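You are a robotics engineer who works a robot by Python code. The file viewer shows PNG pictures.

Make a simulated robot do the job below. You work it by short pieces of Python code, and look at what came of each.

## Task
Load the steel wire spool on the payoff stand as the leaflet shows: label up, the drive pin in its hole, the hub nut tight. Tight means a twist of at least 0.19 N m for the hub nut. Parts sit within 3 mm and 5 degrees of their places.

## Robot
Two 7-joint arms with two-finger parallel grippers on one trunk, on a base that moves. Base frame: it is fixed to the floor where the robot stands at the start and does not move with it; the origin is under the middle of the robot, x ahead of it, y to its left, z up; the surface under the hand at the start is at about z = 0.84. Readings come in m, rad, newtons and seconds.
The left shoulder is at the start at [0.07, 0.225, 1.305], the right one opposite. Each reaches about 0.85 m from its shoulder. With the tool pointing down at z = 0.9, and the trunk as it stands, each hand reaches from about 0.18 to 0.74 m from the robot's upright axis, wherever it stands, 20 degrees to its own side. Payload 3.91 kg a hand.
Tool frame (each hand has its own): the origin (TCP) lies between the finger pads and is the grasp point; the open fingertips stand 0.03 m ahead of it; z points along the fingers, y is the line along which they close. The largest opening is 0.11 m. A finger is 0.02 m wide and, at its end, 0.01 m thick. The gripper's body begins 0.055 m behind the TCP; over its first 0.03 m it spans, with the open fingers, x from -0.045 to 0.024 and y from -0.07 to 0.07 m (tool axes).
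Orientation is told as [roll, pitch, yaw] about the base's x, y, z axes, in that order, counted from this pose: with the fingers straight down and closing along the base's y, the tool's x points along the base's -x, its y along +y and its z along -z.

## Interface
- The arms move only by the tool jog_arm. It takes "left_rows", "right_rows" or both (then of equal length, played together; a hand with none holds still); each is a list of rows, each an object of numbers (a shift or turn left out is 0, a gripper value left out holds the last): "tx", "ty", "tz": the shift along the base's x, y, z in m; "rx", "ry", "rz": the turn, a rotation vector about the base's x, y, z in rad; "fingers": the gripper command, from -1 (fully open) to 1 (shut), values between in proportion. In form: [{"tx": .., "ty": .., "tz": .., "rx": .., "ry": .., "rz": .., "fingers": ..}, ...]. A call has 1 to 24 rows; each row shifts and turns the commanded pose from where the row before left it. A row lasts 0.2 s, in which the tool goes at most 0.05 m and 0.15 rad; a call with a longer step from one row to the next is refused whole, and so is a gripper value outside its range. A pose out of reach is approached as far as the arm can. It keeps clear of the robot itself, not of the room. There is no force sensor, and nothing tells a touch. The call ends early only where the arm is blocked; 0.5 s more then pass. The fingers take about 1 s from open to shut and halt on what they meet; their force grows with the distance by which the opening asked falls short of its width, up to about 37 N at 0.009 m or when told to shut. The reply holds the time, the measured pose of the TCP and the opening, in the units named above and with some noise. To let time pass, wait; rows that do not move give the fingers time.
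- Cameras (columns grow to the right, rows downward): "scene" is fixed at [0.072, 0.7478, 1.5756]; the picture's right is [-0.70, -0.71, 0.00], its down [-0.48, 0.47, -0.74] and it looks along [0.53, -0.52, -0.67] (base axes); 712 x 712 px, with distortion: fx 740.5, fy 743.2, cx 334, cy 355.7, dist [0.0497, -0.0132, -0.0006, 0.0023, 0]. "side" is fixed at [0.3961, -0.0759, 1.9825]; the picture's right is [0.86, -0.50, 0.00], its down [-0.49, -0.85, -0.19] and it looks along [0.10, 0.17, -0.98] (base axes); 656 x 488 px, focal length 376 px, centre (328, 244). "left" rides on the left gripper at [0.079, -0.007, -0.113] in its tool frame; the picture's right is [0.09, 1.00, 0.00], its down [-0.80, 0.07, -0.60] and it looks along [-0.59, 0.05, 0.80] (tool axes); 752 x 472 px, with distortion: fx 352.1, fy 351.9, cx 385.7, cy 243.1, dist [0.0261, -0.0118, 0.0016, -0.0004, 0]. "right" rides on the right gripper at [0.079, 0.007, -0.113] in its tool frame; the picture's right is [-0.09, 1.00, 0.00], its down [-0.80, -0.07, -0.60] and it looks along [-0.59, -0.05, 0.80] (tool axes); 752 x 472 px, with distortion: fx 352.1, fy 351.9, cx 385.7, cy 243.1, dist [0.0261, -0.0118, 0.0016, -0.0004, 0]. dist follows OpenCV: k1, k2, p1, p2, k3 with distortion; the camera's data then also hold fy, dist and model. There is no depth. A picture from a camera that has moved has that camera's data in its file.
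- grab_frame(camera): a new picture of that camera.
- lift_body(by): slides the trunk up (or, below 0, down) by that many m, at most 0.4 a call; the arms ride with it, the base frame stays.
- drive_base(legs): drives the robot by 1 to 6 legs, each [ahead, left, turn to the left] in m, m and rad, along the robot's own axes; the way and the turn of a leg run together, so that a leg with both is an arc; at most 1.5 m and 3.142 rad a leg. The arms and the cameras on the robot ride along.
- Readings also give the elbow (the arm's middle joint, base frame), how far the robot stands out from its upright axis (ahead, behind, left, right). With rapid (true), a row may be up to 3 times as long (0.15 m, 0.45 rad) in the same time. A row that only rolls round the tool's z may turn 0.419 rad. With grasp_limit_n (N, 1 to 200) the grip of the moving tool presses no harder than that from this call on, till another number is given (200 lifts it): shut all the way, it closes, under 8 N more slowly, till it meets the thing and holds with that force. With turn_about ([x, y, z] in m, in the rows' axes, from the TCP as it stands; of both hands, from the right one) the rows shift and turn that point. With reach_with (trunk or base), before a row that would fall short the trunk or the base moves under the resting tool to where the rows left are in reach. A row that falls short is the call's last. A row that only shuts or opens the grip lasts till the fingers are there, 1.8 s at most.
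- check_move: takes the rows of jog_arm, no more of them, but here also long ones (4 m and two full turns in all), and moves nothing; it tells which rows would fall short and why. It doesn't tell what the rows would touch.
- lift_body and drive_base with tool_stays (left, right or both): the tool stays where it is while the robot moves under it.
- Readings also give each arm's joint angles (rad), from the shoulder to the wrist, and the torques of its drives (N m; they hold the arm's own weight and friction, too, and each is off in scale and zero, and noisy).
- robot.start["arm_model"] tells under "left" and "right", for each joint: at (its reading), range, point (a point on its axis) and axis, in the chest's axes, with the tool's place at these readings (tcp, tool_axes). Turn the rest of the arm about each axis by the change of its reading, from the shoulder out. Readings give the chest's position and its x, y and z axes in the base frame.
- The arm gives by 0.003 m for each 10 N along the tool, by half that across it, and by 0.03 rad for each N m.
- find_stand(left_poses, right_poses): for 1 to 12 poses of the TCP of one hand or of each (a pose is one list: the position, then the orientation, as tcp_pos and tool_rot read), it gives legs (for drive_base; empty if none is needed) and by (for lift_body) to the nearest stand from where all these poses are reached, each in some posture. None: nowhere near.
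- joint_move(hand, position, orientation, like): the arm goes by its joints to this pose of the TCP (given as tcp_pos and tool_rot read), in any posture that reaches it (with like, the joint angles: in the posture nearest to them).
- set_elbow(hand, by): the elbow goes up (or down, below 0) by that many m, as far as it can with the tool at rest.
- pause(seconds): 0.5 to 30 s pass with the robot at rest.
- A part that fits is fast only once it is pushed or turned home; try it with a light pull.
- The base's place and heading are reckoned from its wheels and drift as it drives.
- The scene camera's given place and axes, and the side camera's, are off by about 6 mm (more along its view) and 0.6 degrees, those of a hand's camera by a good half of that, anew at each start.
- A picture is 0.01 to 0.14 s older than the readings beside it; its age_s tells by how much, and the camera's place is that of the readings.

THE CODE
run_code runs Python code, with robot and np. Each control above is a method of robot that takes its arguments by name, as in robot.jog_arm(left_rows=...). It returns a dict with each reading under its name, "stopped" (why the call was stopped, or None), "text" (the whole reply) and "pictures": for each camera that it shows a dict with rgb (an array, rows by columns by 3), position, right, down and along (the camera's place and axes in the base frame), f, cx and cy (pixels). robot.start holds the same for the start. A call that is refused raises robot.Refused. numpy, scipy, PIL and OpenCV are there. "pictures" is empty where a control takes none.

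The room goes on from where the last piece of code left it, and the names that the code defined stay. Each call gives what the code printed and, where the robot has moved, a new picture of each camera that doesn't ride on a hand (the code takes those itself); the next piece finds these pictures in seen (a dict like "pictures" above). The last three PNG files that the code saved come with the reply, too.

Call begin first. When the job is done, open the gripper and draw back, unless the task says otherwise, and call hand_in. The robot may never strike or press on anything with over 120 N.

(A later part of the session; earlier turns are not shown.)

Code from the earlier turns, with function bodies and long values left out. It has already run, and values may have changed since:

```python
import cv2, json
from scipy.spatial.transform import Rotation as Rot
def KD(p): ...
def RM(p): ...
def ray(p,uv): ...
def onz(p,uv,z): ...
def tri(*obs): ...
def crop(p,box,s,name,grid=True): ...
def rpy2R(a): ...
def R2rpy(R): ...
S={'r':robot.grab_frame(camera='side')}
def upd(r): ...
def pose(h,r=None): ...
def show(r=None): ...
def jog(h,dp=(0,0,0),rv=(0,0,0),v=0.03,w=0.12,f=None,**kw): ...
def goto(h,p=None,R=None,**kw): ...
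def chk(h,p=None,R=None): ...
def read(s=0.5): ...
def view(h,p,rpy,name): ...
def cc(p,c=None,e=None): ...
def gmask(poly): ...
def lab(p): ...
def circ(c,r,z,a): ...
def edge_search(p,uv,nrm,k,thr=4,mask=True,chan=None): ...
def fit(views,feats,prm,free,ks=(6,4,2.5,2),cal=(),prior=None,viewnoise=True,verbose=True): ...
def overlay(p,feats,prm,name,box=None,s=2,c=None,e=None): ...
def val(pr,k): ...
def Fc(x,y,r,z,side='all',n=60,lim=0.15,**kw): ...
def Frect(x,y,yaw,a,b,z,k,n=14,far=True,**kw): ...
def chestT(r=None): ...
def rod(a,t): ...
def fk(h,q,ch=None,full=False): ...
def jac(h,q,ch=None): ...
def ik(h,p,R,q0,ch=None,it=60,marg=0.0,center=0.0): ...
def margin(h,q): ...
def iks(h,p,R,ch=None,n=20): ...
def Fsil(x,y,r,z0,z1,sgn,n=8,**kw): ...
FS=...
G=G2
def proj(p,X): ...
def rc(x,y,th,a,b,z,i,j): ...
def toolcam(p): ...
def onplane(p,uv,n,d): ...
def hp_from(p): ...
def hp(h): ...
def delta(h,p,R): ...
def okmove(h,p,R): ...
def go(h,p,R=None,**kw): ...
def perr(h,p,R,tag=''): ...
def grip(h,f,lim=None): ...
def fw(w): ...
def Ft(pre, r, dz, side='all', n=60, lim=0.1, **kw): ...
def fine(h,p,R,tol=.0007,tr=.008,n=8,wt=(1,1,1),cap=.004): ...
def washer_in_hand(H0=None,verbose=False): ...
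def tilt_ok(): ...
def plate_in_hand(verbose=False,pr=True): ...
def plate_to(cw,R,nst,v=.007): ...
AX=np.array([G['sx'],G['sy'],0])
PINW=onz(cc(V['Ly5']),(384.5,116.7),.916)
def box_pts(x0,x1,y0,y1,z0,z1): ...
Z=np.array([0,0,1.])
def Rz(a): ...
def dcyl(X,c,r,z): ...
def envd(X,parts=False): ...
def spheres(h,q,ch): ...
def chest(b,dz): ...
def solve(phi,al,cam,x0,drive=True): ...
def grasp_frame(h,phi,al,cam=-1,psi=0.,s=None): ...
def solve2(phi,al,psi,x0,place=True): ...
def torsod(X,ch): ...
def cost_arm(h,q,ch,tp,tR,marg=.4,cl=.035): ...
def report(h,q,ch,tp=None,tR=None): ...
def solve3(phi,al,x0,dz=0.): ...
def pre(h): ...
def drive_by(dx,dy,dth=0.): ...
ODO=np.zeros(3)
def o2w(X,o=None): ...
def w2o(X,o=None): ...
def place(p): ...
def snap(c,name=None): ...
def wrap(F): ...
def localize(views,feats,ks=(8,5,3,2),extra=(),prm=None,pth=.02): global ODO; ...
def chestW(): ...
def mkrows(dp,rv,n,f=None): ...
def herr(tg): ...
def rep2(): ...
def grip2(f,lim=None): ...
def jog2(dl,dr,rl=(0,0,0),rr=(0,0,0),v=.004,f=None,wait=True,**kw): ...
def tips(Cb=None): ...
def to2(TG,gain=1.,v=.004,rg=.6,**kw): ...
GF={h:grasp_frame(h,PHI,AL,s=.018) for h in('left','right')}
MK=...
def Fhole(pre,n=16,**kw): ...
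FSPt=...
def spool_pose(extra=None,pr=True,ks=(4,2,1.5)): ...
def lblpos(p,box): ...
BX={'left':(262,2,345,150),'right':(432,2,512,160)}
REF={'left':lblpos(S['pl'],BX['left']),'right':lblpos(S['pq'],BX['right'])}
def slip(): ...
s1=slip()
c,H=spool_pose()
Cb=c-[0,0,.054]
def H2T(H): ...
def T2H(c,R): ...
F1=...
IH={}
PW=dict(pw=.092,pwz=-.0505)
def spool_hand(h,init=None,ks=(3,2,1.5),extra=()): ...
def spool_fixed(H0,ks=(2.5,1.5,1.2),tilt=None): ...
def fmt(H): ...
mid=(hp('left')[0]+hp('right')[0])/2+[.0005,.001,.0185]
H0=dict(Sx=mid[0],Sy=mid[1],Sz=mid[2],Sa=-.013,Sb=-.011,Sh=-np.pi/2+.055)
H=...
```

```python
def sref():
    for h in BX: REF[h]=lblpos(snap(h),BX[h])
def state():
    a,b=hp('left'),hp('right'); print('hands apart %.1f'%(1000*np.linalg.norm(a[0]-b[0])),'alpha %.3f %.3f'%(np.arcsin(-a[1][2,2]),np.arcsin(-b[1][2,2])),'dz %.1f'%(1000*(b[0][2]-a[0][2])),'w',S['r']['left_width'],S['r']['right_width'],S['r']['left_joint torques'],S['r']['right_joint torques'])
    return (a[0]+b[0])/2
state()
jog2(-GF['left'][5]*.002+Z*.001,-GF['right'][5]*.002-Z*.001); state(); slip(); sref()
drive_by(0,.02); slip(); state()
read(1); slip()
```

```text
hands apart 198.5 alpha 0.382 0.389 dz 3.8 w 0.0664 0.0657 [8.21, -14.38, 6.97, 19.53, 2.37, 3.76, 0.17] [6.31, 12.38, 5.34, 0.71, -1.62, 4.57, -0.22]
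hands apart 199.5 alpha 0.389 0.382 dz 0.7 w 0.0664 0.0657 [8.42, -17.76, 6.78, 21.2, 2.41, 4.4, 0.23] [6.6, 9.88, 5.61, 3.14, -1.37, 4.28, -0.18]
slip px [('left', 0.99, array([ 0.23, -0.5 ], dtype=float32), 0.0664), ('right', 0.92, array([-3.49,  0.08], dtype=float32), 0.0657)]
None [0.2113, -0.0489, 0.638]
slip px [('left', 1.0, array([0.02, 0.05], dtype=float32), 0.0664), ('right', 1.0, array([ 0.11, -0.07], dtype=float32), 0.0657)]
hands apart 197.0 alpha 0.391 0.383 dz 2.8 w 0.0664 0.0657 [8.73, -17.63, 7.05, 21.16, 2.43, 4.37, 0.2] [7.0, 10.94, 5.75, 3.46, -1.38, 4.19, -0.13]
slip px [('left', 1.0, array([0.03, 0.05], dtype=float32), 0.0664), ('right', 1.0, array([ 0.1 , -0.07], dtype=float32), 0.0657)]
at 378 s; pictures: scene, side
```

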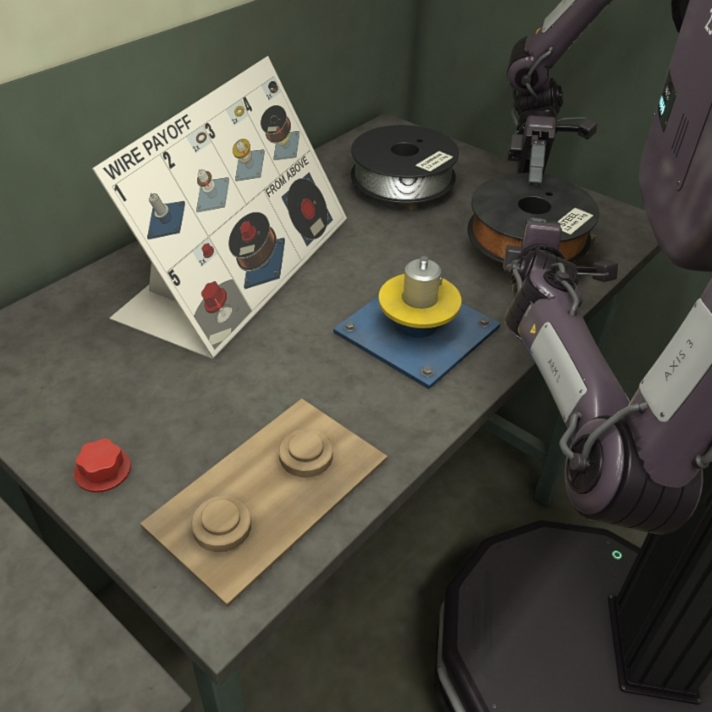

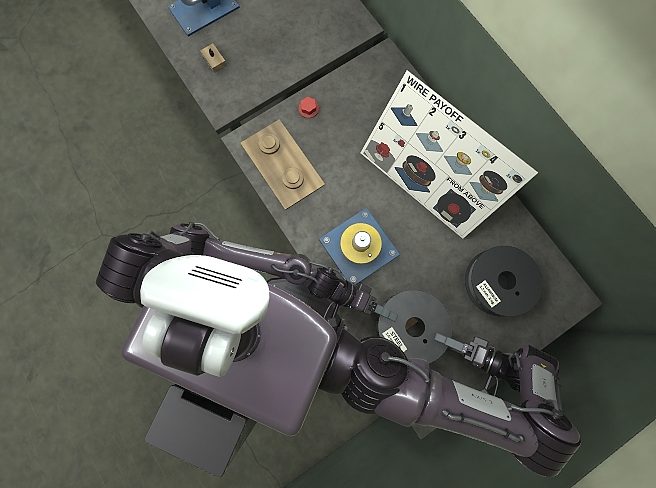

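```python
for k in range(3):
    r=upd(robot.lift_body(by=0.037)); read(); print(r['stopped'],r['trunk travel left (down, up)']); assert slip()<4; m=state()
print('spool bottom',m[2]+.0185-.054); rep2(); assert m[2]+.0185-.054>.988
for k in range(2):
    drive_by(0,.07); assert slip()<4; m=state(); print(m)
```

```text
None [-0.865, 0.075]
slip px [('left', 0.99, array([-0.19,  0.44], dtype=float32), 0.0671), ('right', 1.0, array([0.08, 0.  ], dtype=float32), 0.0657)]
hands apart 198.6 alpha 0.392 0.387 dz 3.3 w 0.0671 0.0657 [9.29, -19.26, 6.66, 21.15, 2.7, 4.52, 0.21] [6.47, 16.76, 5.02, 4.89, -2.0, 4.24, -0.18]
None [-0.909, 0.031]
slip px [('left', 0.98, array([-0.25,  0.48], dtype=float32), 0.0668), ('right', 1.0, array([0.07, 0.18], dtype=float32), 0.0657)]
hands apart 198.9 alpha 0.391 0.389 dz 2.7 w 0.0668 0.0657 [9.04, -19.49, 6.65, 21.09, 2.55, 4.62, 0.26] [6.48, 16.62, 5.08, 4.44, -2.61, 3.95, -0.23]
None [-0.94, 0.0]
slip px [('left', 0.98, array([-0.24,  0.49], dtype=float32), 0.0668), ('right', 0.99, array([0.22, 0.11], dtype=float32), 0.0658)]
hands apart 197.1 alpha 0.393 0.389 dz 2.6 w 0.0668 0.0658 [8.4, -19.6, 5.96, 20.65, 2.31, 4.58, 0.19] [6.55, 16.62, 5.46, 4.47, -2.71, 3.92, -0.17]
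spool bottom 0.9897586211089135
   left [ 0.23  0.23 -1.38  1.66 -0.31 -0.22  1.81] marg 0.64  clear tab,wall,sp,lf,al [0.194 0.492 0.141 0.409 0.368] torso 0.040 elb [0.17 0.25 1.16]
   right [ 0.27  1.44 -1.26  1.17 -1.23  1.33  0.88] marg 0.23  clear tab,wall,sp,lf,al [0.196 0.099 0.411 0.379 0.171] torso 0.296 elb [ 0.6  -0.43  1.38]
None [0.2138, 0.0184, 0.64]
slip px [('left', 0.96, array([-0.39,  0.61], dtype=float32), 0.067), ('right', 0.99, array([0.17, 0.54], dtype=float32), 0.0658)]
hands apart 198.7 alpha 0.401 0.393 dz 2.4 w 0.067 0.0658 [8.96, -18.92, 6.2, 21.92, 2.07, 4.96, 0.11] [6.36, 16.89, 5.32, 4.21, -2.63, 3.84, -0.05]
[ 0.5847 -0.1528  1.0231]
None [0.2099, 0.0823, 0.637]
slip px [('left', 0.96, array([-0.45,  0.66], dtype=float32), 0.067), ('right', 0.99, array([0.29, 0.21], dtype=float32), 0.0658)]
hands apart 197.0 alpha 0.397 0.393 dz 3.2 w 0.067 0.0658 [8.8, -18.89, 5.96, 21.81, 2.0, 4.74, 0.2] [6.31, 16.76, 5.71, 4.57, -2.6, 4.01, -0.08]
[ 0.5859 -0.0807  1.0243]
at 387 s; pictures: scene, side
```

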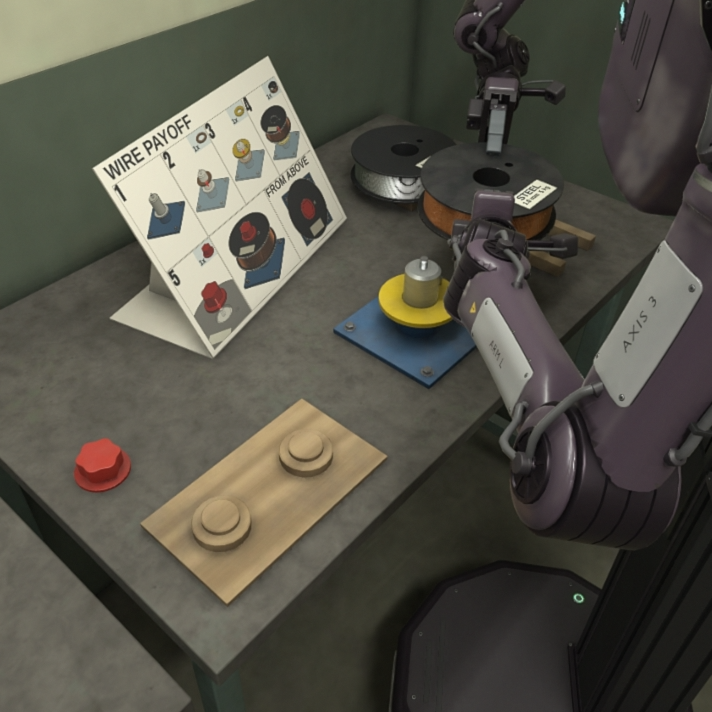

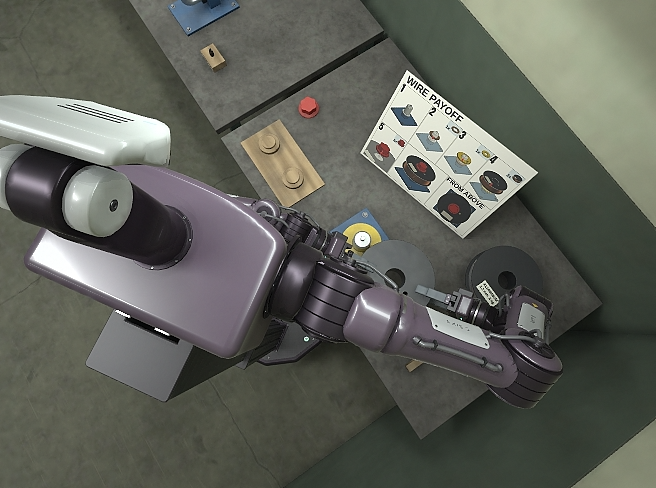

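```python
def spool_scene(H0,ks=(5,3,1.5),zs=.0005):
    sc=snap('scene'); H={k:H0[k] for k in('Sx','Sy','Sz','Sa','Sb','Sh')}
    F=[Ft('S',.0997,0,'far',n=120,thr=3),Ft('S',.0262,0,'all',n=40,thr=3),Fhole('S',thr=3)]
    H,_,_,obs=fit({'SC':sc},F,H,list(H),ks=ks,viewnoise=False,verbose=False,prior={'Sa':(H['Sa'],.002),'Sb':(H['Sb'],.002),'Sz':(H['Sz'],zs)})
    S['sc'],S['Ff']=sc,F; return H
def spool_hands():
    Hs=[]
    for h in('left','right'):
        p,H=spool_hand(h); Hs.append(H); S[h]=(p,H)
    Hm={k:(Hs[0][k]+Hs[1][k])/2 for k in('Sx','Sy','Sz','Sa','Sb','Sh')}
    print('L',fmt(Hs[0]),'| R',fmt(Hs[1])); return Hm
Hm=spool_hands(); Hm['Sh']=-np.pi/2+.06
Hs=spool_scene(Hm); print('scene',fmt(Hs))
dx,dy=G['sx']-Hs['Sx'],G['sy']-Hs['Sy']; print(dx,dy); assert Hs['Sz']-.054>.985
drive_by(dx/2,dy/2); assert slip()<4; state()
Hm=spool_hands(); Hm['Sh']=-np.pi/2+.06
Hs=spool_scene(Hm); print('scene',fmt(Hs))
dx,dy=G['sx']-Hs['Sx'],G['sy']-Hs['Sy']; print(dx,dy); assert abs(dx)<.02 and .04<dy<.1
drive_by(dx,dy); slip(); state()
Hm=spool_hands(); Hm['Sh']=-np.pi/2+.06
Hs=spool_scene(Hm); print('scene',fmt(Hs)); rep2()
overlay(S['sc'],S['Ff'],Hs,'a.png',(320,150,540,390),5)
FST=FS[:4]+[Fc('Yx','Yy',.06,'Yz','all',n=90)]
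overlay(S['left'][0],FST,G,'b.png');overlay(S['right'][0],FST,G,'c.png')
```

```text
L c 0.5885 -0.0814 1.0425 tilt -0.0230 -0.0194 hole 0.0459 | R c 0.5858 -0.0772 1.0428 tilt -0.0154 -0.0170 hole 0.1286
scene c 0.5861 -0.0790 1.0426 tilt -0.0189 -0.0179 hole 0.0580
-0.0013074278740160539 0.13707070786973533
None [0.216, 0.1587, 0.637]
slip px [('left', 0.96, array([-0.47,  0.64], dtype=float32), 0.067), ('right', 0.99, array([0.24, 0.49], dtype=float32), 0.0658)]
hands apart 196.9 alpha 0.398 0.395 dz 2.5 w 0.067 0.0658 [8.78, -18.69, 6.06, 21.67, 2.09, 4.78, 0.16] [6.46, 16.64, 5.52, 4.5, -2.71, 3.96, -0.04]
L c 0.5880 -0.0144 1.0425 tilt -0.0235 -0.0174 hole 0.0417 | R c 0.5845 -0.0106 1.0419 tilt -0.0161 -0.0181 hole 0.1833
scene c 0.5859 -0.0119 1.0422 tilt -0.0201 -0.0170 hole 0.0575
-0.001083299487550038 0.07003432524792344
None [0.2168, 0.2272, 0.639]
slip px [('left', 0.96, array([-0.46,  0.64], dtype=float32), 0.067), ('right', 0.99, array([0.33, 0.22], dtype=float32), 0.0658)]
hands apart 198.6 alpha 0.397 0.394 dz 2.6 w 0.067 0.0658 [8.79, -18.69, 6.07, 21.7, 2.03, 4.77, 0.21] [6.38, 16.63, 5.62, 4.44, -2.62, 3.97, -0.1]
L c 0.5883 0.0585 1.0436 tilt -0.0226 -0.0196 hole 0.0466 | R c 0.5865 0.0615 1.0432 tilt -0.0143 -0.0209 hole 0.2239
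scene c 0.5853 0.0618 1.0433 tilt -0.0188 -0.0191 hole 0.0684
   left [ 0.23  0.23 -1.38  1.66 -0.31 -0.22  1.81] marg 0.64  clear tab,wall,sp,lf,al [0.195 0.77  0.187 0.337 0.529] torso 0.040 elb [0.17 0.52 1.16]
   right [ 0.23  1.45 -1.21  1.18 -1.22  1.32  0.9 ] marg 0.24  clear tab,wall,sp,lf,al [0.198 0.378 0.191 0.198 0.131] torso 0.296 elb [ 0.6  -0.15  1.39]
at 391 s; pictures: scene, side, a.png, b.png, c.png
```

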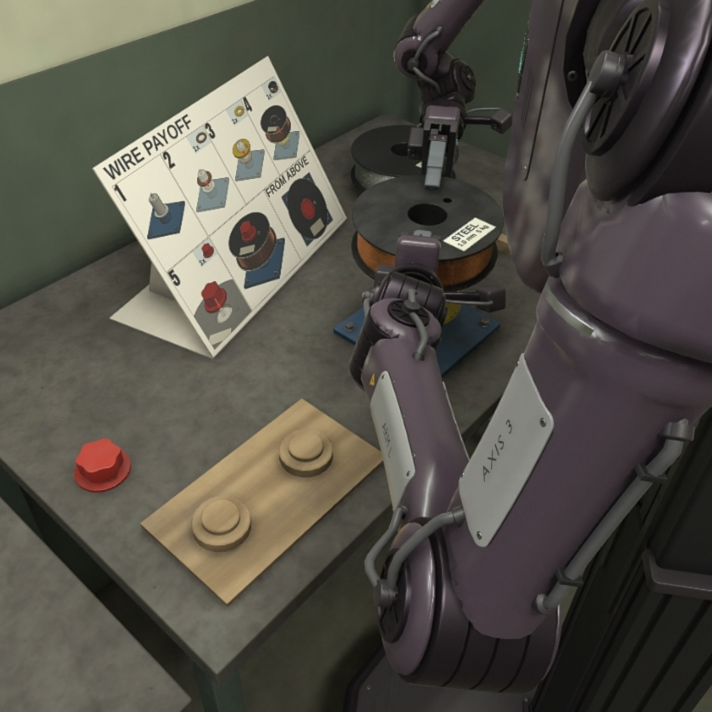

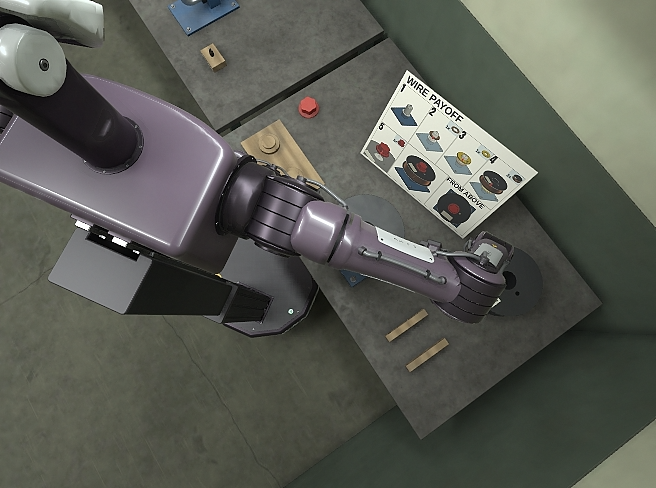

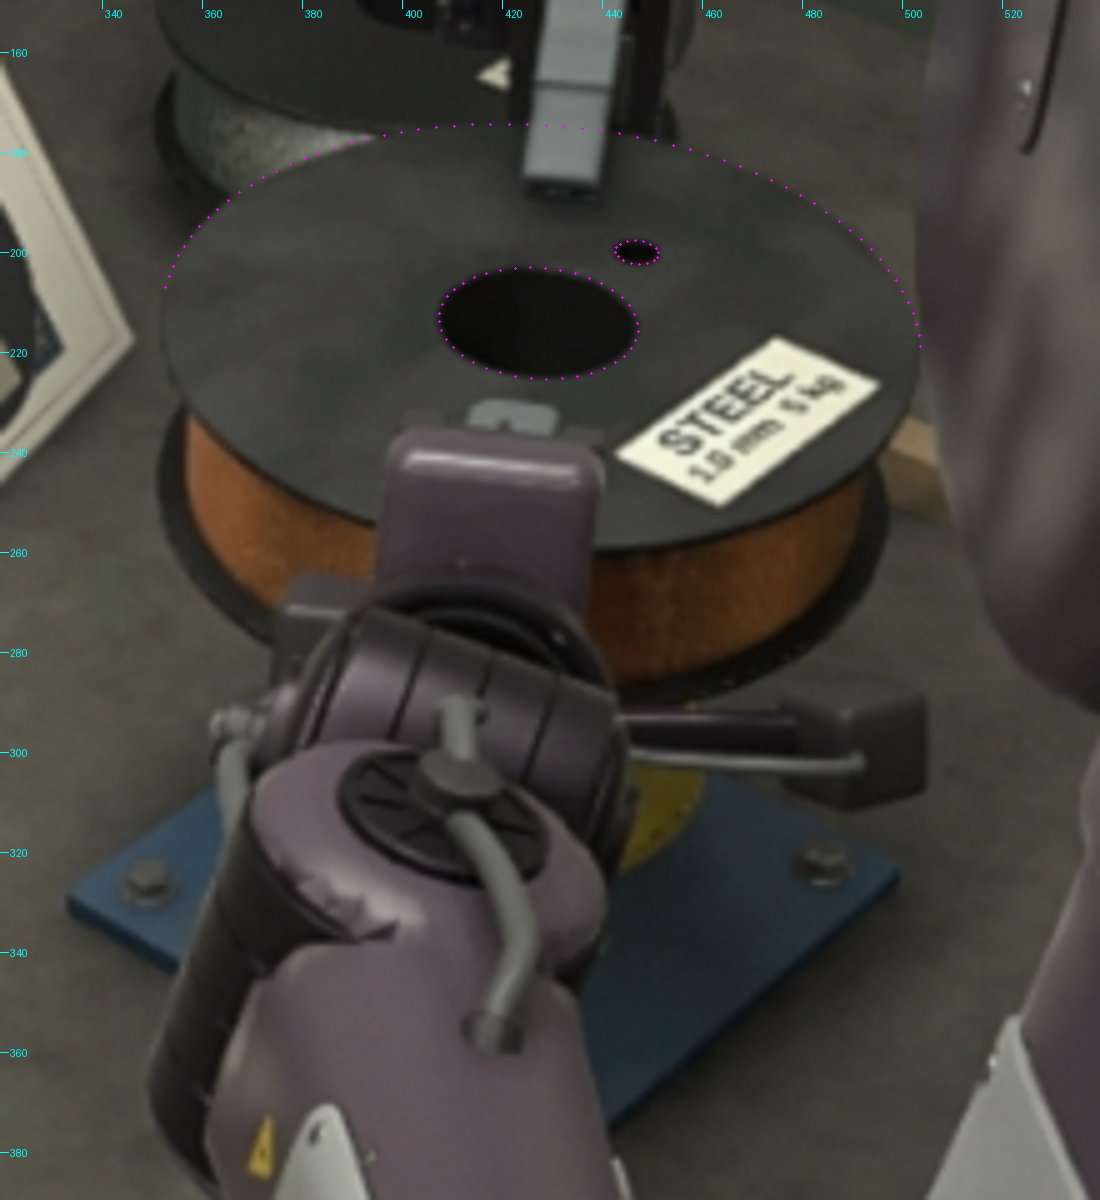

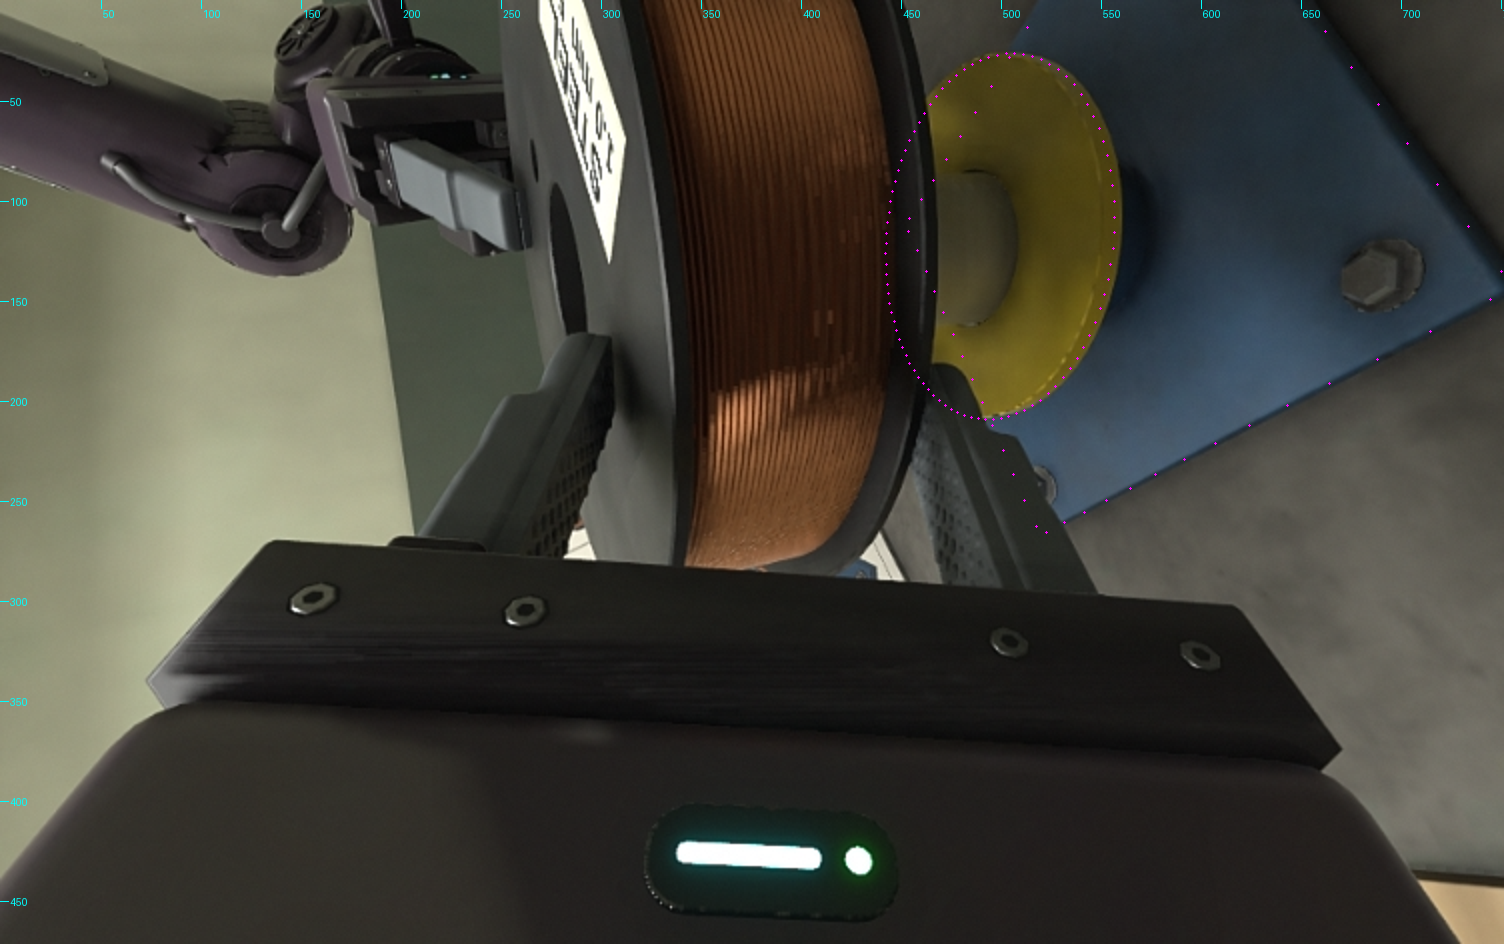

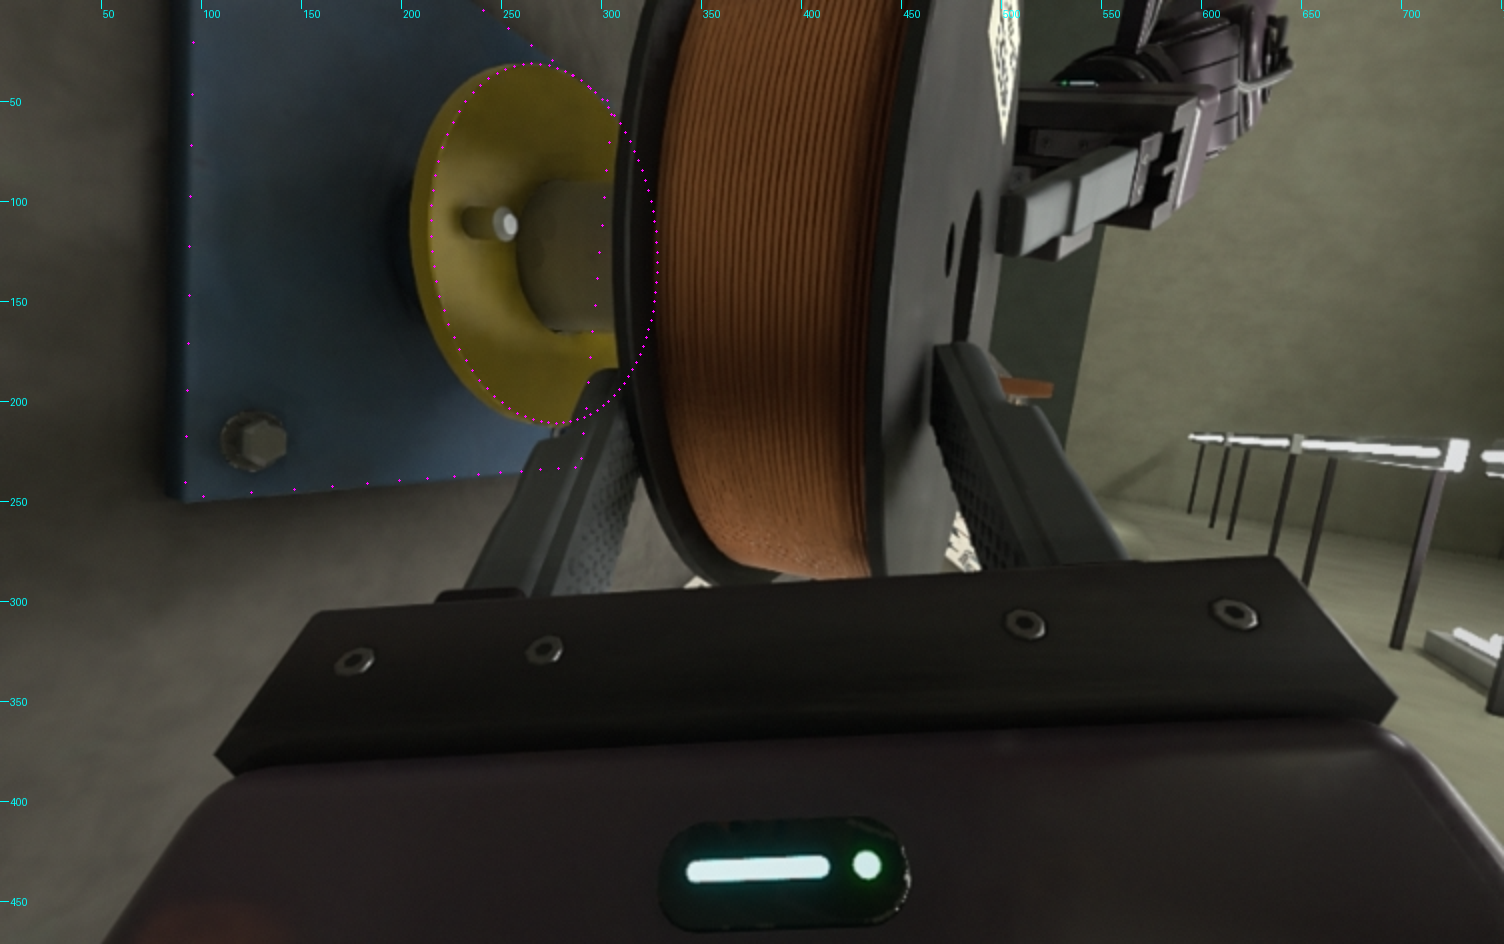

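```python
def smask(h,H):
    p=S[h][0]; m=MK[h].copy().astype(np.uint8); q=cc(p); c,R=H2T(H); a=np.linspace(0,6.283,80)
    X=np.r_[circ((0,0),.102,0.001,a),circ((0,0),.102,-.056,a)]@R.T+c
    uv=proj(q,X); cv2.fillConvexPoly(m,cv2.convexHull(uv.astype(np.float32)).astype(np.int32),1); return cv2.dilate(m,np.ones((5,5),np.uint8))>0
G['yt']=.0067
FST=[Frect('sx','sy','sth','sa','sa','sz',k,far=False,n=30,thr=3) for k in range(4)]+[Fc('Yx','Yy',.06,lambda p:p['Yz']-.0067,'near',n=90,thr=3),Fc('Yx','Yy',.06,'Yz','far',n=90,thr=3)]
def relocal(ks=(5,3,2)):
    vs={}
    for h in('left','right'):
        p=dict(S[h][0]); p['mask']=smask(h,S[h][1]); vs[h[0]]=p
    H,E=localize(vs,FST,ks=ks); S['vs'],S['E']=vs,E
    return H
def both_rigid(dp,rv,c,v=.003,**kw):
    a,b=hp('left')[0],hp('right')[0]; Rm=Rot.from_rotvec(rv).as_matrix()
    return jog2(np.array(dp)+(Rm-np.eye(3))@(a-c),np.array(dp)+(Rm-np.eye(3))@(b-c),rv,rv,v=v,**kw)
def measure():
    for h in IH: IH[h]=(IH[h][0],IH[h][1])
    Hm=spool_hands(); Hm['Sh']=S.get('hole',-np.pi/2+.065)
    Hs=spool_scene(Hm,ks=(3,2,1.5)); S['hole']=Hs['Sh']
    c,R=H2T(Hs); cb=c-R[:,2]*.054; ho=cb+R[:,0]*.045
    cm,Rm=H2T(Hm); cbm=cm-Rm[:,2]*.054
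    print('scene',fmt(Hs),'| bottom off',np.round((cb-AX)[:2]*1000,1),'z %.4f'%cb[2],'hole-pin',np.round((ho-PINW)[:2]*1000,1),'| hands: bottom off',np.round((cbm-AX)[:2]*1000,1))
    return Hs,cb,cbm
relocal(); print(ODO,S['E'])
print('pin seen',onz(cc(S['vs']['r'],None,S['E']['r']),(254.3,111),.916),PINW)
Hs,cb,cbm=measure()
want=np.arctan2(*(PINW-AX)[1::-1]); print(want+np.pi/2)
both_rigid(np.r_[(AX-cb)[:2],0],np.array([-Hs['Sa'],-Hs['Sb'],want-Hs['Sh']]),cb); slip(); state()
Hs,cb,cbm=measure()
overlay(S['vs']['l'],FST,G,'a.png',(420,0,752,300),4,e=S['E']['l']);overlay(S['vs']['r'],FST,G,'b.png',(60,0,360,280),4,e=S['E']['r'])
```

```text
ox=-0.0038(0.4) oy=-0.0024(0.3) oth=-0.0146(1.8)
med abs px 0.3720605738370186 n 172
[-0.0038 -0.0024 -0.0146] {'l': array([ 0.0008, -0.    , -0.    , -0.0001, -0.0007, -0.0003]), 'r': array([-0.0004,  0.0002, -0.    ,  0.0002,  0.0006,  0.0002])}
pin seen [0.5856 0.0142 0.916 ] [0.5869 0.0139 0.916 ]
L c 0.5870 0.0602 1.0436 tilt -0.0230 -0.0194 hole 0.0368 | R c 0.5852 0.0632 1.0432 tilt -0.0142 -0.0207 hole 0.2410
scene c 0.5854 0.0618 1.0433 tilt -0.0189 -0.0188 hole 0.0683 | bottom off [1.6 2.7] z 0.9893 hole-pin [2.5 2. ] | hands: bottom off [2.4 2.6]
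0.04802883571423888
slip px [('left', 0.96, array([-0.42,  0.68], dtype=float32), 0.067), ('right', 0.99, array([ 0.54, -0.1 ], dtype=float32), 0.0658)]
hands apart 198.9 alpha 0.424 0.370 dz -3.2 w 0.067 0.0658 [8.83, -19.27, 6.14, 21.3, 2.19, 4.77, 0.19] [6.71, 16.46, 4.91, 3.82, -2.69, 3.7, -0.14]
L c 0.5866 0.0580 1.0429 tilt -0.0057 0.0021 hole 0.0269 | R c 0.5837 0.0600 1.0419 tilt 0.0004 0.0029 hole 0.2521
scene c 0.5862 0.0587 1.0424 tilt -0.0035 0.0033 hole 0.0463 | bottom off [1.2 0.4] z 0.9884 hole-pin [ 1.2 -0.3] | hands: bottom off [0.2 0.7]
at 393 s; pictures: scene, side, a.png, b.png
```

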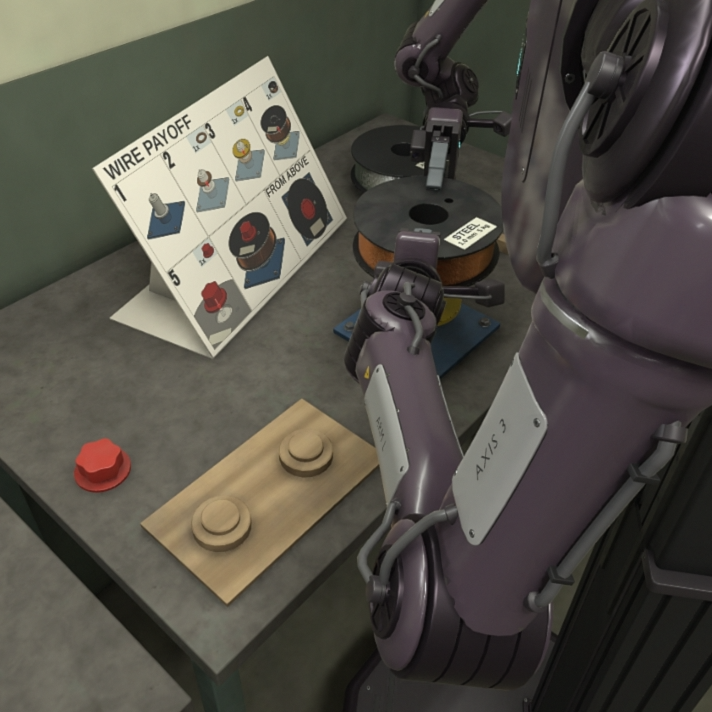

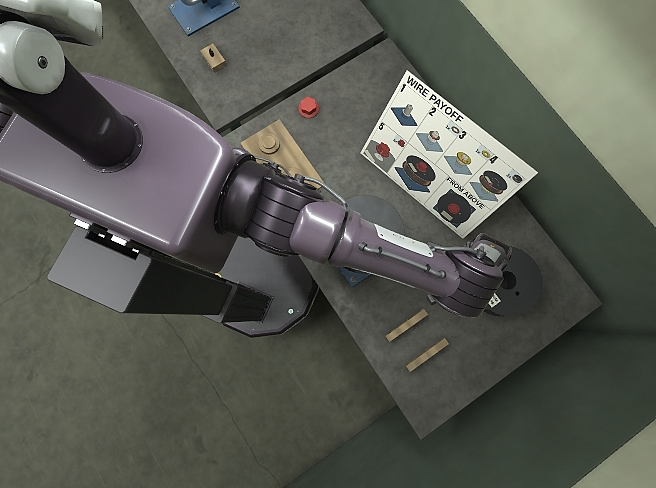

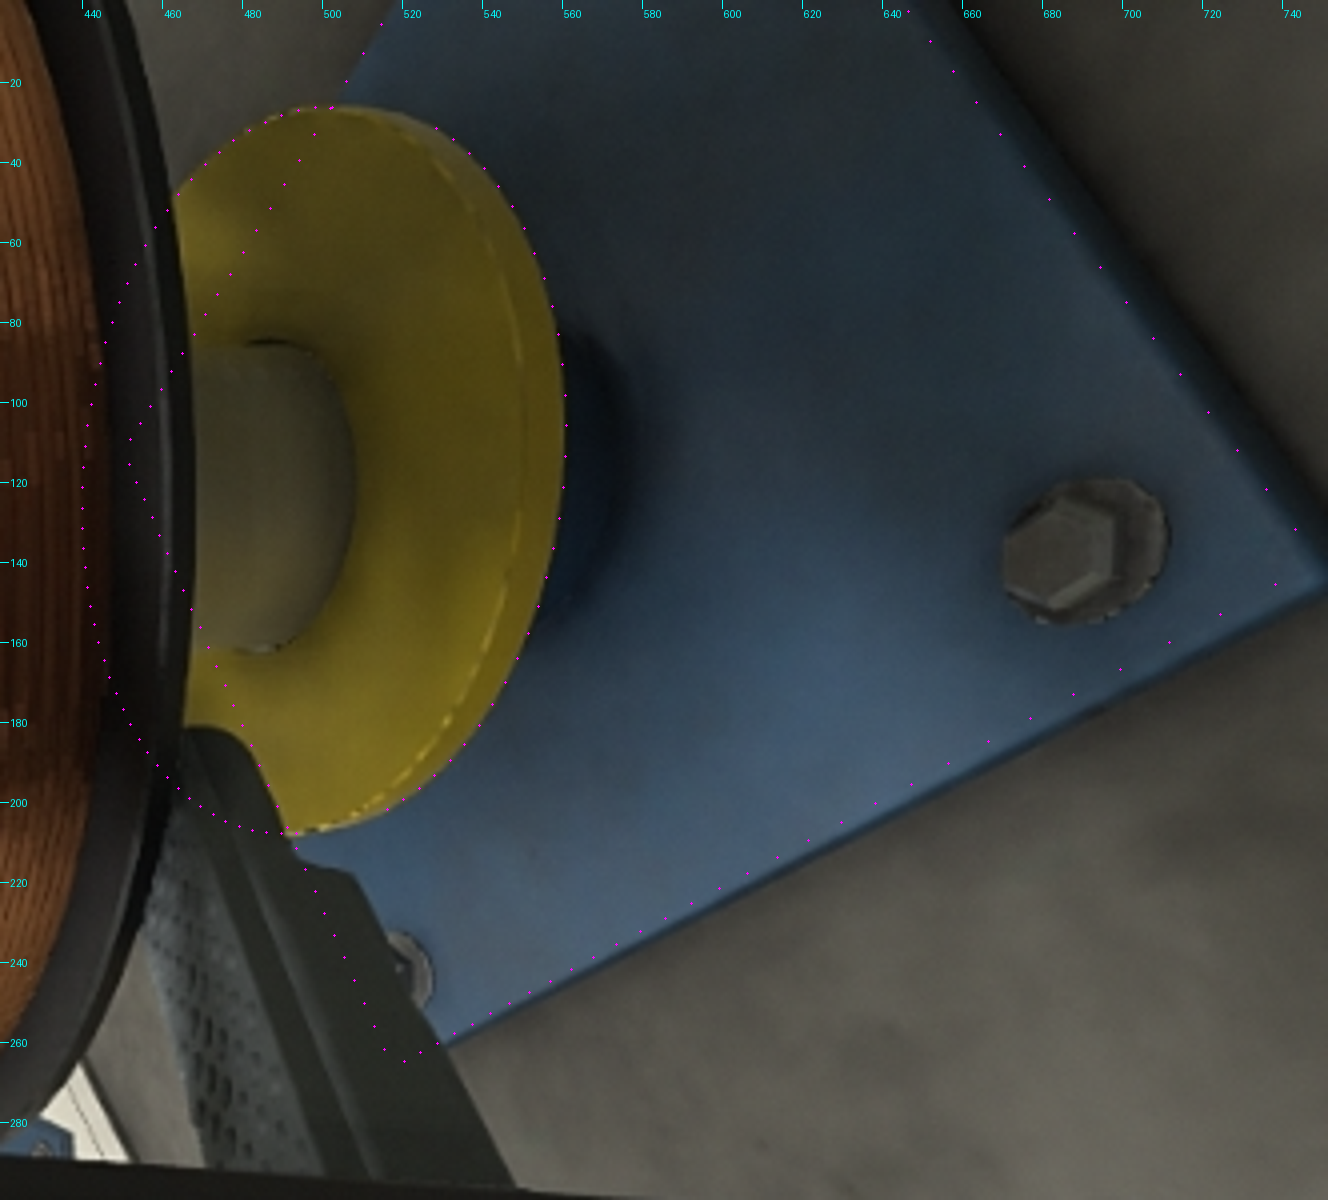

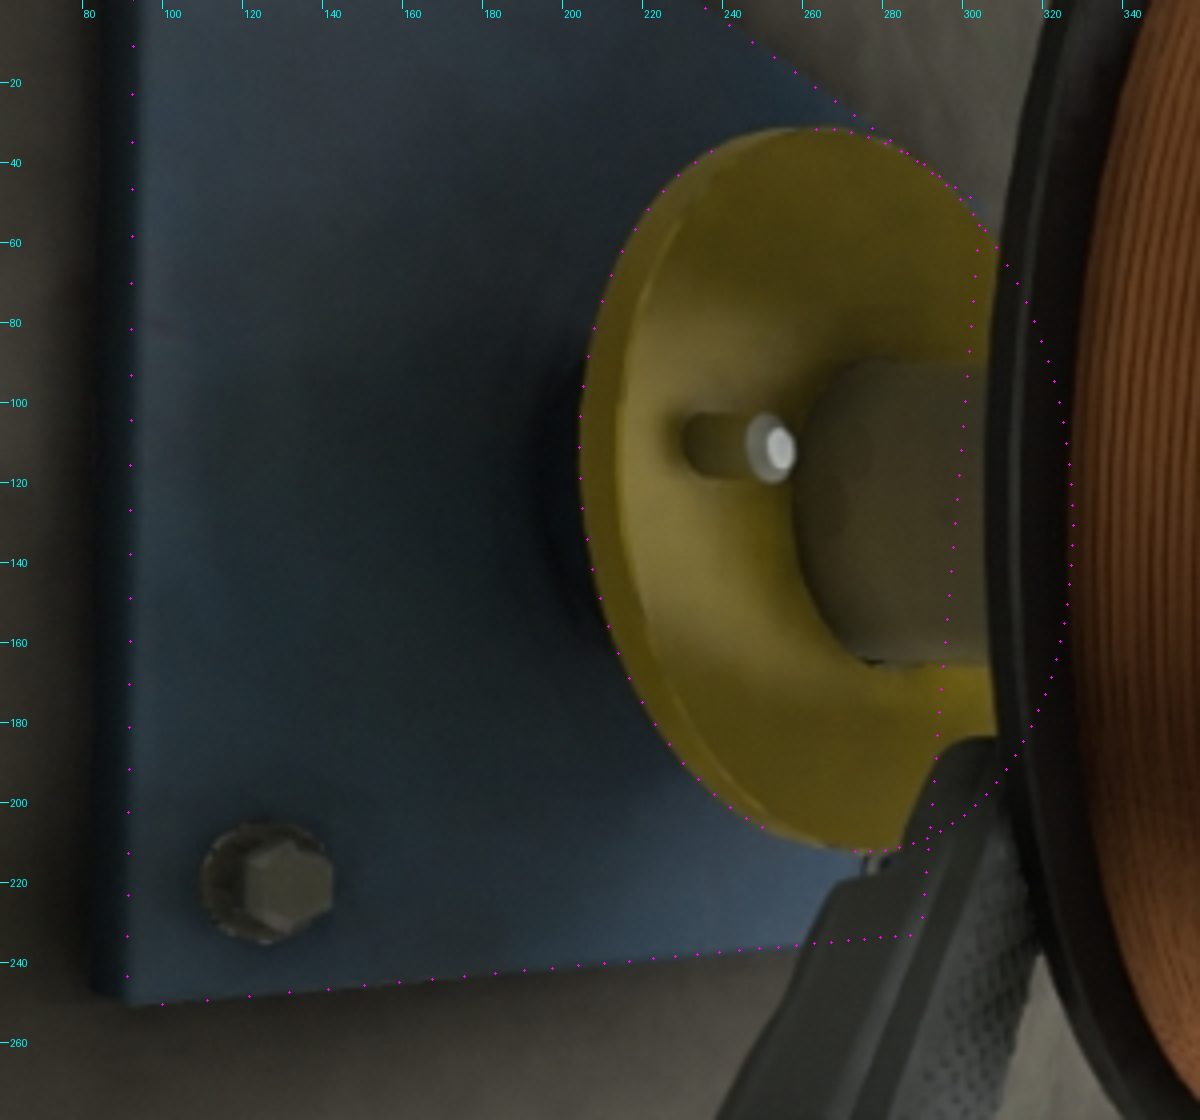

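```python
def load():
    l=S['r']['left_joint torques'];r=S['r']['right_joint torques']
    return (l[3]-9.0)/12.3,(r[5]-.8)/3.1
def down(dz):
    r=upd(robot.lift_body(by=-dz)); read(); print('stopped',r['stopped'],'load share %.2f %.2f'%load()); slip(); state(); return measure()
Hs,cb,cbm=down(.024)
e=AX-(cb+cbm)/2
if np.linalg.norm(e[:2])>.0012: both_rigid(np.r_[e[:2]*.8,0],np.zeros(3),cb); Hs,cb,cbm=measure()
assert np.linalg.norm((AX-(cb+cbm)/2)[:2])<.002
Hs,cb,cbm=down(.009)
Hs,cb,cbm=down(.008)
```

```text
stopped None load share 1.06 0.89
slip px [('left', 0.95, array([-0.4 ,  0.71], dtype=float32), 0.067), ('right', 0.99, array([ 0.57, -0.08], dtype=float32), 0.0658)]
hands apart 196.3 alpha 0.424 0.368 dz -2.0 w 0.067 0.0658 [8.75, -19.23, 5.91, 22.0, 2.04, 4.79, 0.22] [6.43, 16.34, 5.06, 3.95, -2.79, 3.57, -0.14]
L c 0.5880 0.0577 1.0185 tilt -0.0051 0.0012 hole 0.0270 | R c 0.5840 0.0619 1.0188 tilt 0.0019 0.0040 hole 0.2855
scene c 0.5858 0.0596 1.0186 tilt -0.0018 0.0037 hole 0.0520 | bottom off [0.9 1.4] z 0.9646 hole-pin [1.1 0.7] | hands: bottom off [1.1 1.6]
L c 0.5865 0.0563 1.0190 tilt -0.0056 0.0024 hole 0.0281 | R c 0.5828 0.0604 1.0198 tilt 0.0038 0.0036 hole 0.2840
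scene c 0.5845 0.0586 1.0194 tilt -0.0013 0.0038 hole 0.0496 | bottom off [-0.5  0.5] z 0.9654 hole-pin [-0.4 -0.3] | hands: bottom off [-0.3  0.2]
stopped None load share 1.07 0.78
slip px [('left', 0.96, array([-0.42,  0.69], dtype=float32), 0.067), ('right', 0.99, array([ 0.65, -0.04], dtype=float32), 0.0658)]
hands apart 197.1 alpha 0.425 0.368 dz -1.6 w 0.067 0.0658 [8.23, -19.39, 5.43, 22.2, 2.18, 4.77, 0.16] [6.24, 16.39, 4.53, 3.47, -2.94, 3.22, -0.19]
L c 0.5860 0.0559 1.0097 tilt -0.0041 0.0012 hole 0.0253 | R c 0.5836 0.0602 1.0105 tilt 0.0043 0.0013 hole 0.2848
scene c 0.5845 0.0591 1.0101 tilt -0.0003 0.0023 hole 0.0487 | bottom off [-0.5  1. ] z 0.9561 hole-pin [-0.4  0.3] | hands: bottom off [-0.  -0.1]
stopped None load share 1.04 0.81
slip px [('left', 0.96, array([-0.43,  0.64], dtype=float32), 0.067), ('right', 0.99, array([ 0.69, -0.13], dtype=float32), 0.0658)]
hands apart 197.3 alpha 0.424 0.369 dz -1.8 w 0.067 0.0658 [8.0, -19.82, 5.59, 21.76, 2.16, 4.75, 0.21] [6.93, 15.73, 4.22, 3.57, -3.11, 3.31, -0.14]
L c 0.5861 0.0569 1.0011 tilt -0.0060 0.0023 hole 0.0259 | R c 0.5828 0.0603 1.0016 tilt 0.0025 0.0022 hole 0.2883
scene c 0.5860 0.0577 1.0014 tilt -0.0024 0.0025 hole 0.0460 | bottom off [ 1.  -0.6] z 0.9474 hole-pin [ 1.  -1.3] | hands: bottom off [-0.4  0.4]
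at 398 s; pictures: scene, side
```

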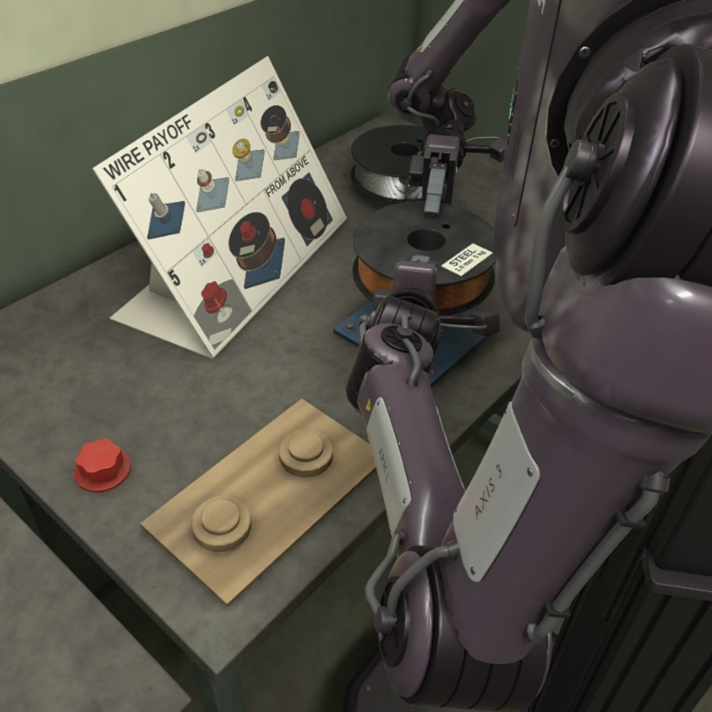

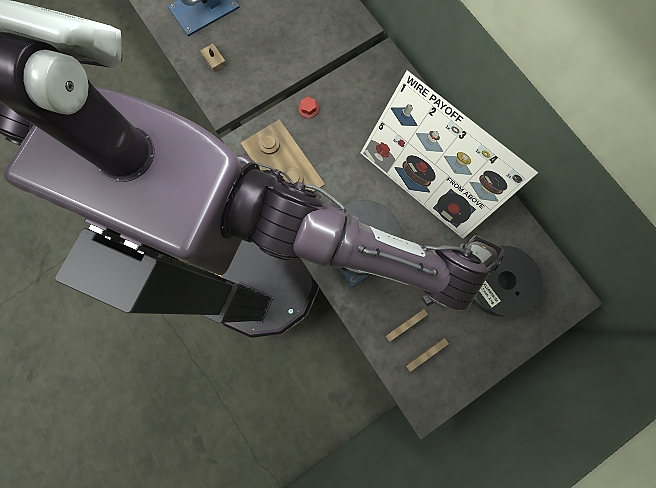

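```python
for dz in(.013,.013):
    z0=cb[2]; Hs,cb,cbm=down(dz); assert abs(z0-dz-cb[2])<.004 and min(load())>.5
rep2()
crop(S['right'][0],(170,0,520,290),4,'a.png')
```

```text
stopped None load share 1.03 0.74
slip px [('left', 0.96, array([-0.42,  0.67], dtype=float32), 0.067), ('right', 0.99, array([ 0.7 , -0.06], dtype=float32), 0.0658)]
hands apart 198.4 alpha 0.426 0.370 dz -0.3 w 0.067 0.0658 [8.13, -19.49, 5.56, 21.69, 2.03, 4.77, 0.2] [7.44, 16.06, 4.21, 3.06, -3.07, 3.08, -0.17]
L c 0.5858 0.0575 0.9873 tilt -0.0031 0.0023 hole 0.0245 | R c 0.5837 0.0605 0.9894 tilt 0.0012 0.0029 hole 0.2870
scene c 0.5856 0.0575 0.9884 tilt -0.0016 0.0028 hole 0.0384 | bottom off [ 0.6 -0.7] z 0.9344 hole-pin [ 0.2 -1.4] | hands: bottom off [-0.2  0.9]
stopped None load share 1.06 0.71
slip px [('left', 0.96, array([-0.47,  0.6 ], dtype=float32), 0.067), ('right', 0.99, array([ 0.69, -0.06], dtype=float32), 0.0658)]
hands apart 196.7 alpha 0.426 0.370 dz -1.9 w 0.067 0.0658 [8.3, -19.61, 5.1, 21.99, 2.0, 4.78, 0.18] [7.52, 15.44, 4.08, 3.68, -3.17, 2.99, -0.18]
L c 0.5868 0.0567 0.9750 tilt -0.0026 0.0004 hole 0.0252 | R c 0.5824 0.0604 0.9754 tilt 0.0005 0.0043 hole 0.2886
scene c 0.5859 0.0573 0.9753 tilt -0.0020 0.0022 hole 0.0440 | bottom off [ 1.  -0.9] z 0.9213 hole-pin [ 0.8 -1.6] | hands: bottom off [-0.4  0.4]
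   left [ 0.21  0.21 -1.34  1.62 -0.36 -0.24  1.78] marg 0.61  clear tab,wall,sp,lf,al [0.135 0.772 0.148 0.303 0.513] torso 0.040 elb [0.18 0.52 1.1 ]
   right [ 0.47  1.32 -1.52  0.99 -1.44  1.41  0.63] marg 0.03  clear tab,wall,sp,lf,al [0.123 0.376 0.148 0.157 0.062] torso 0.287 elb [ 0.61 -0.12  1.3 ]
at 401 s; pictures: scene, side, a.png
```

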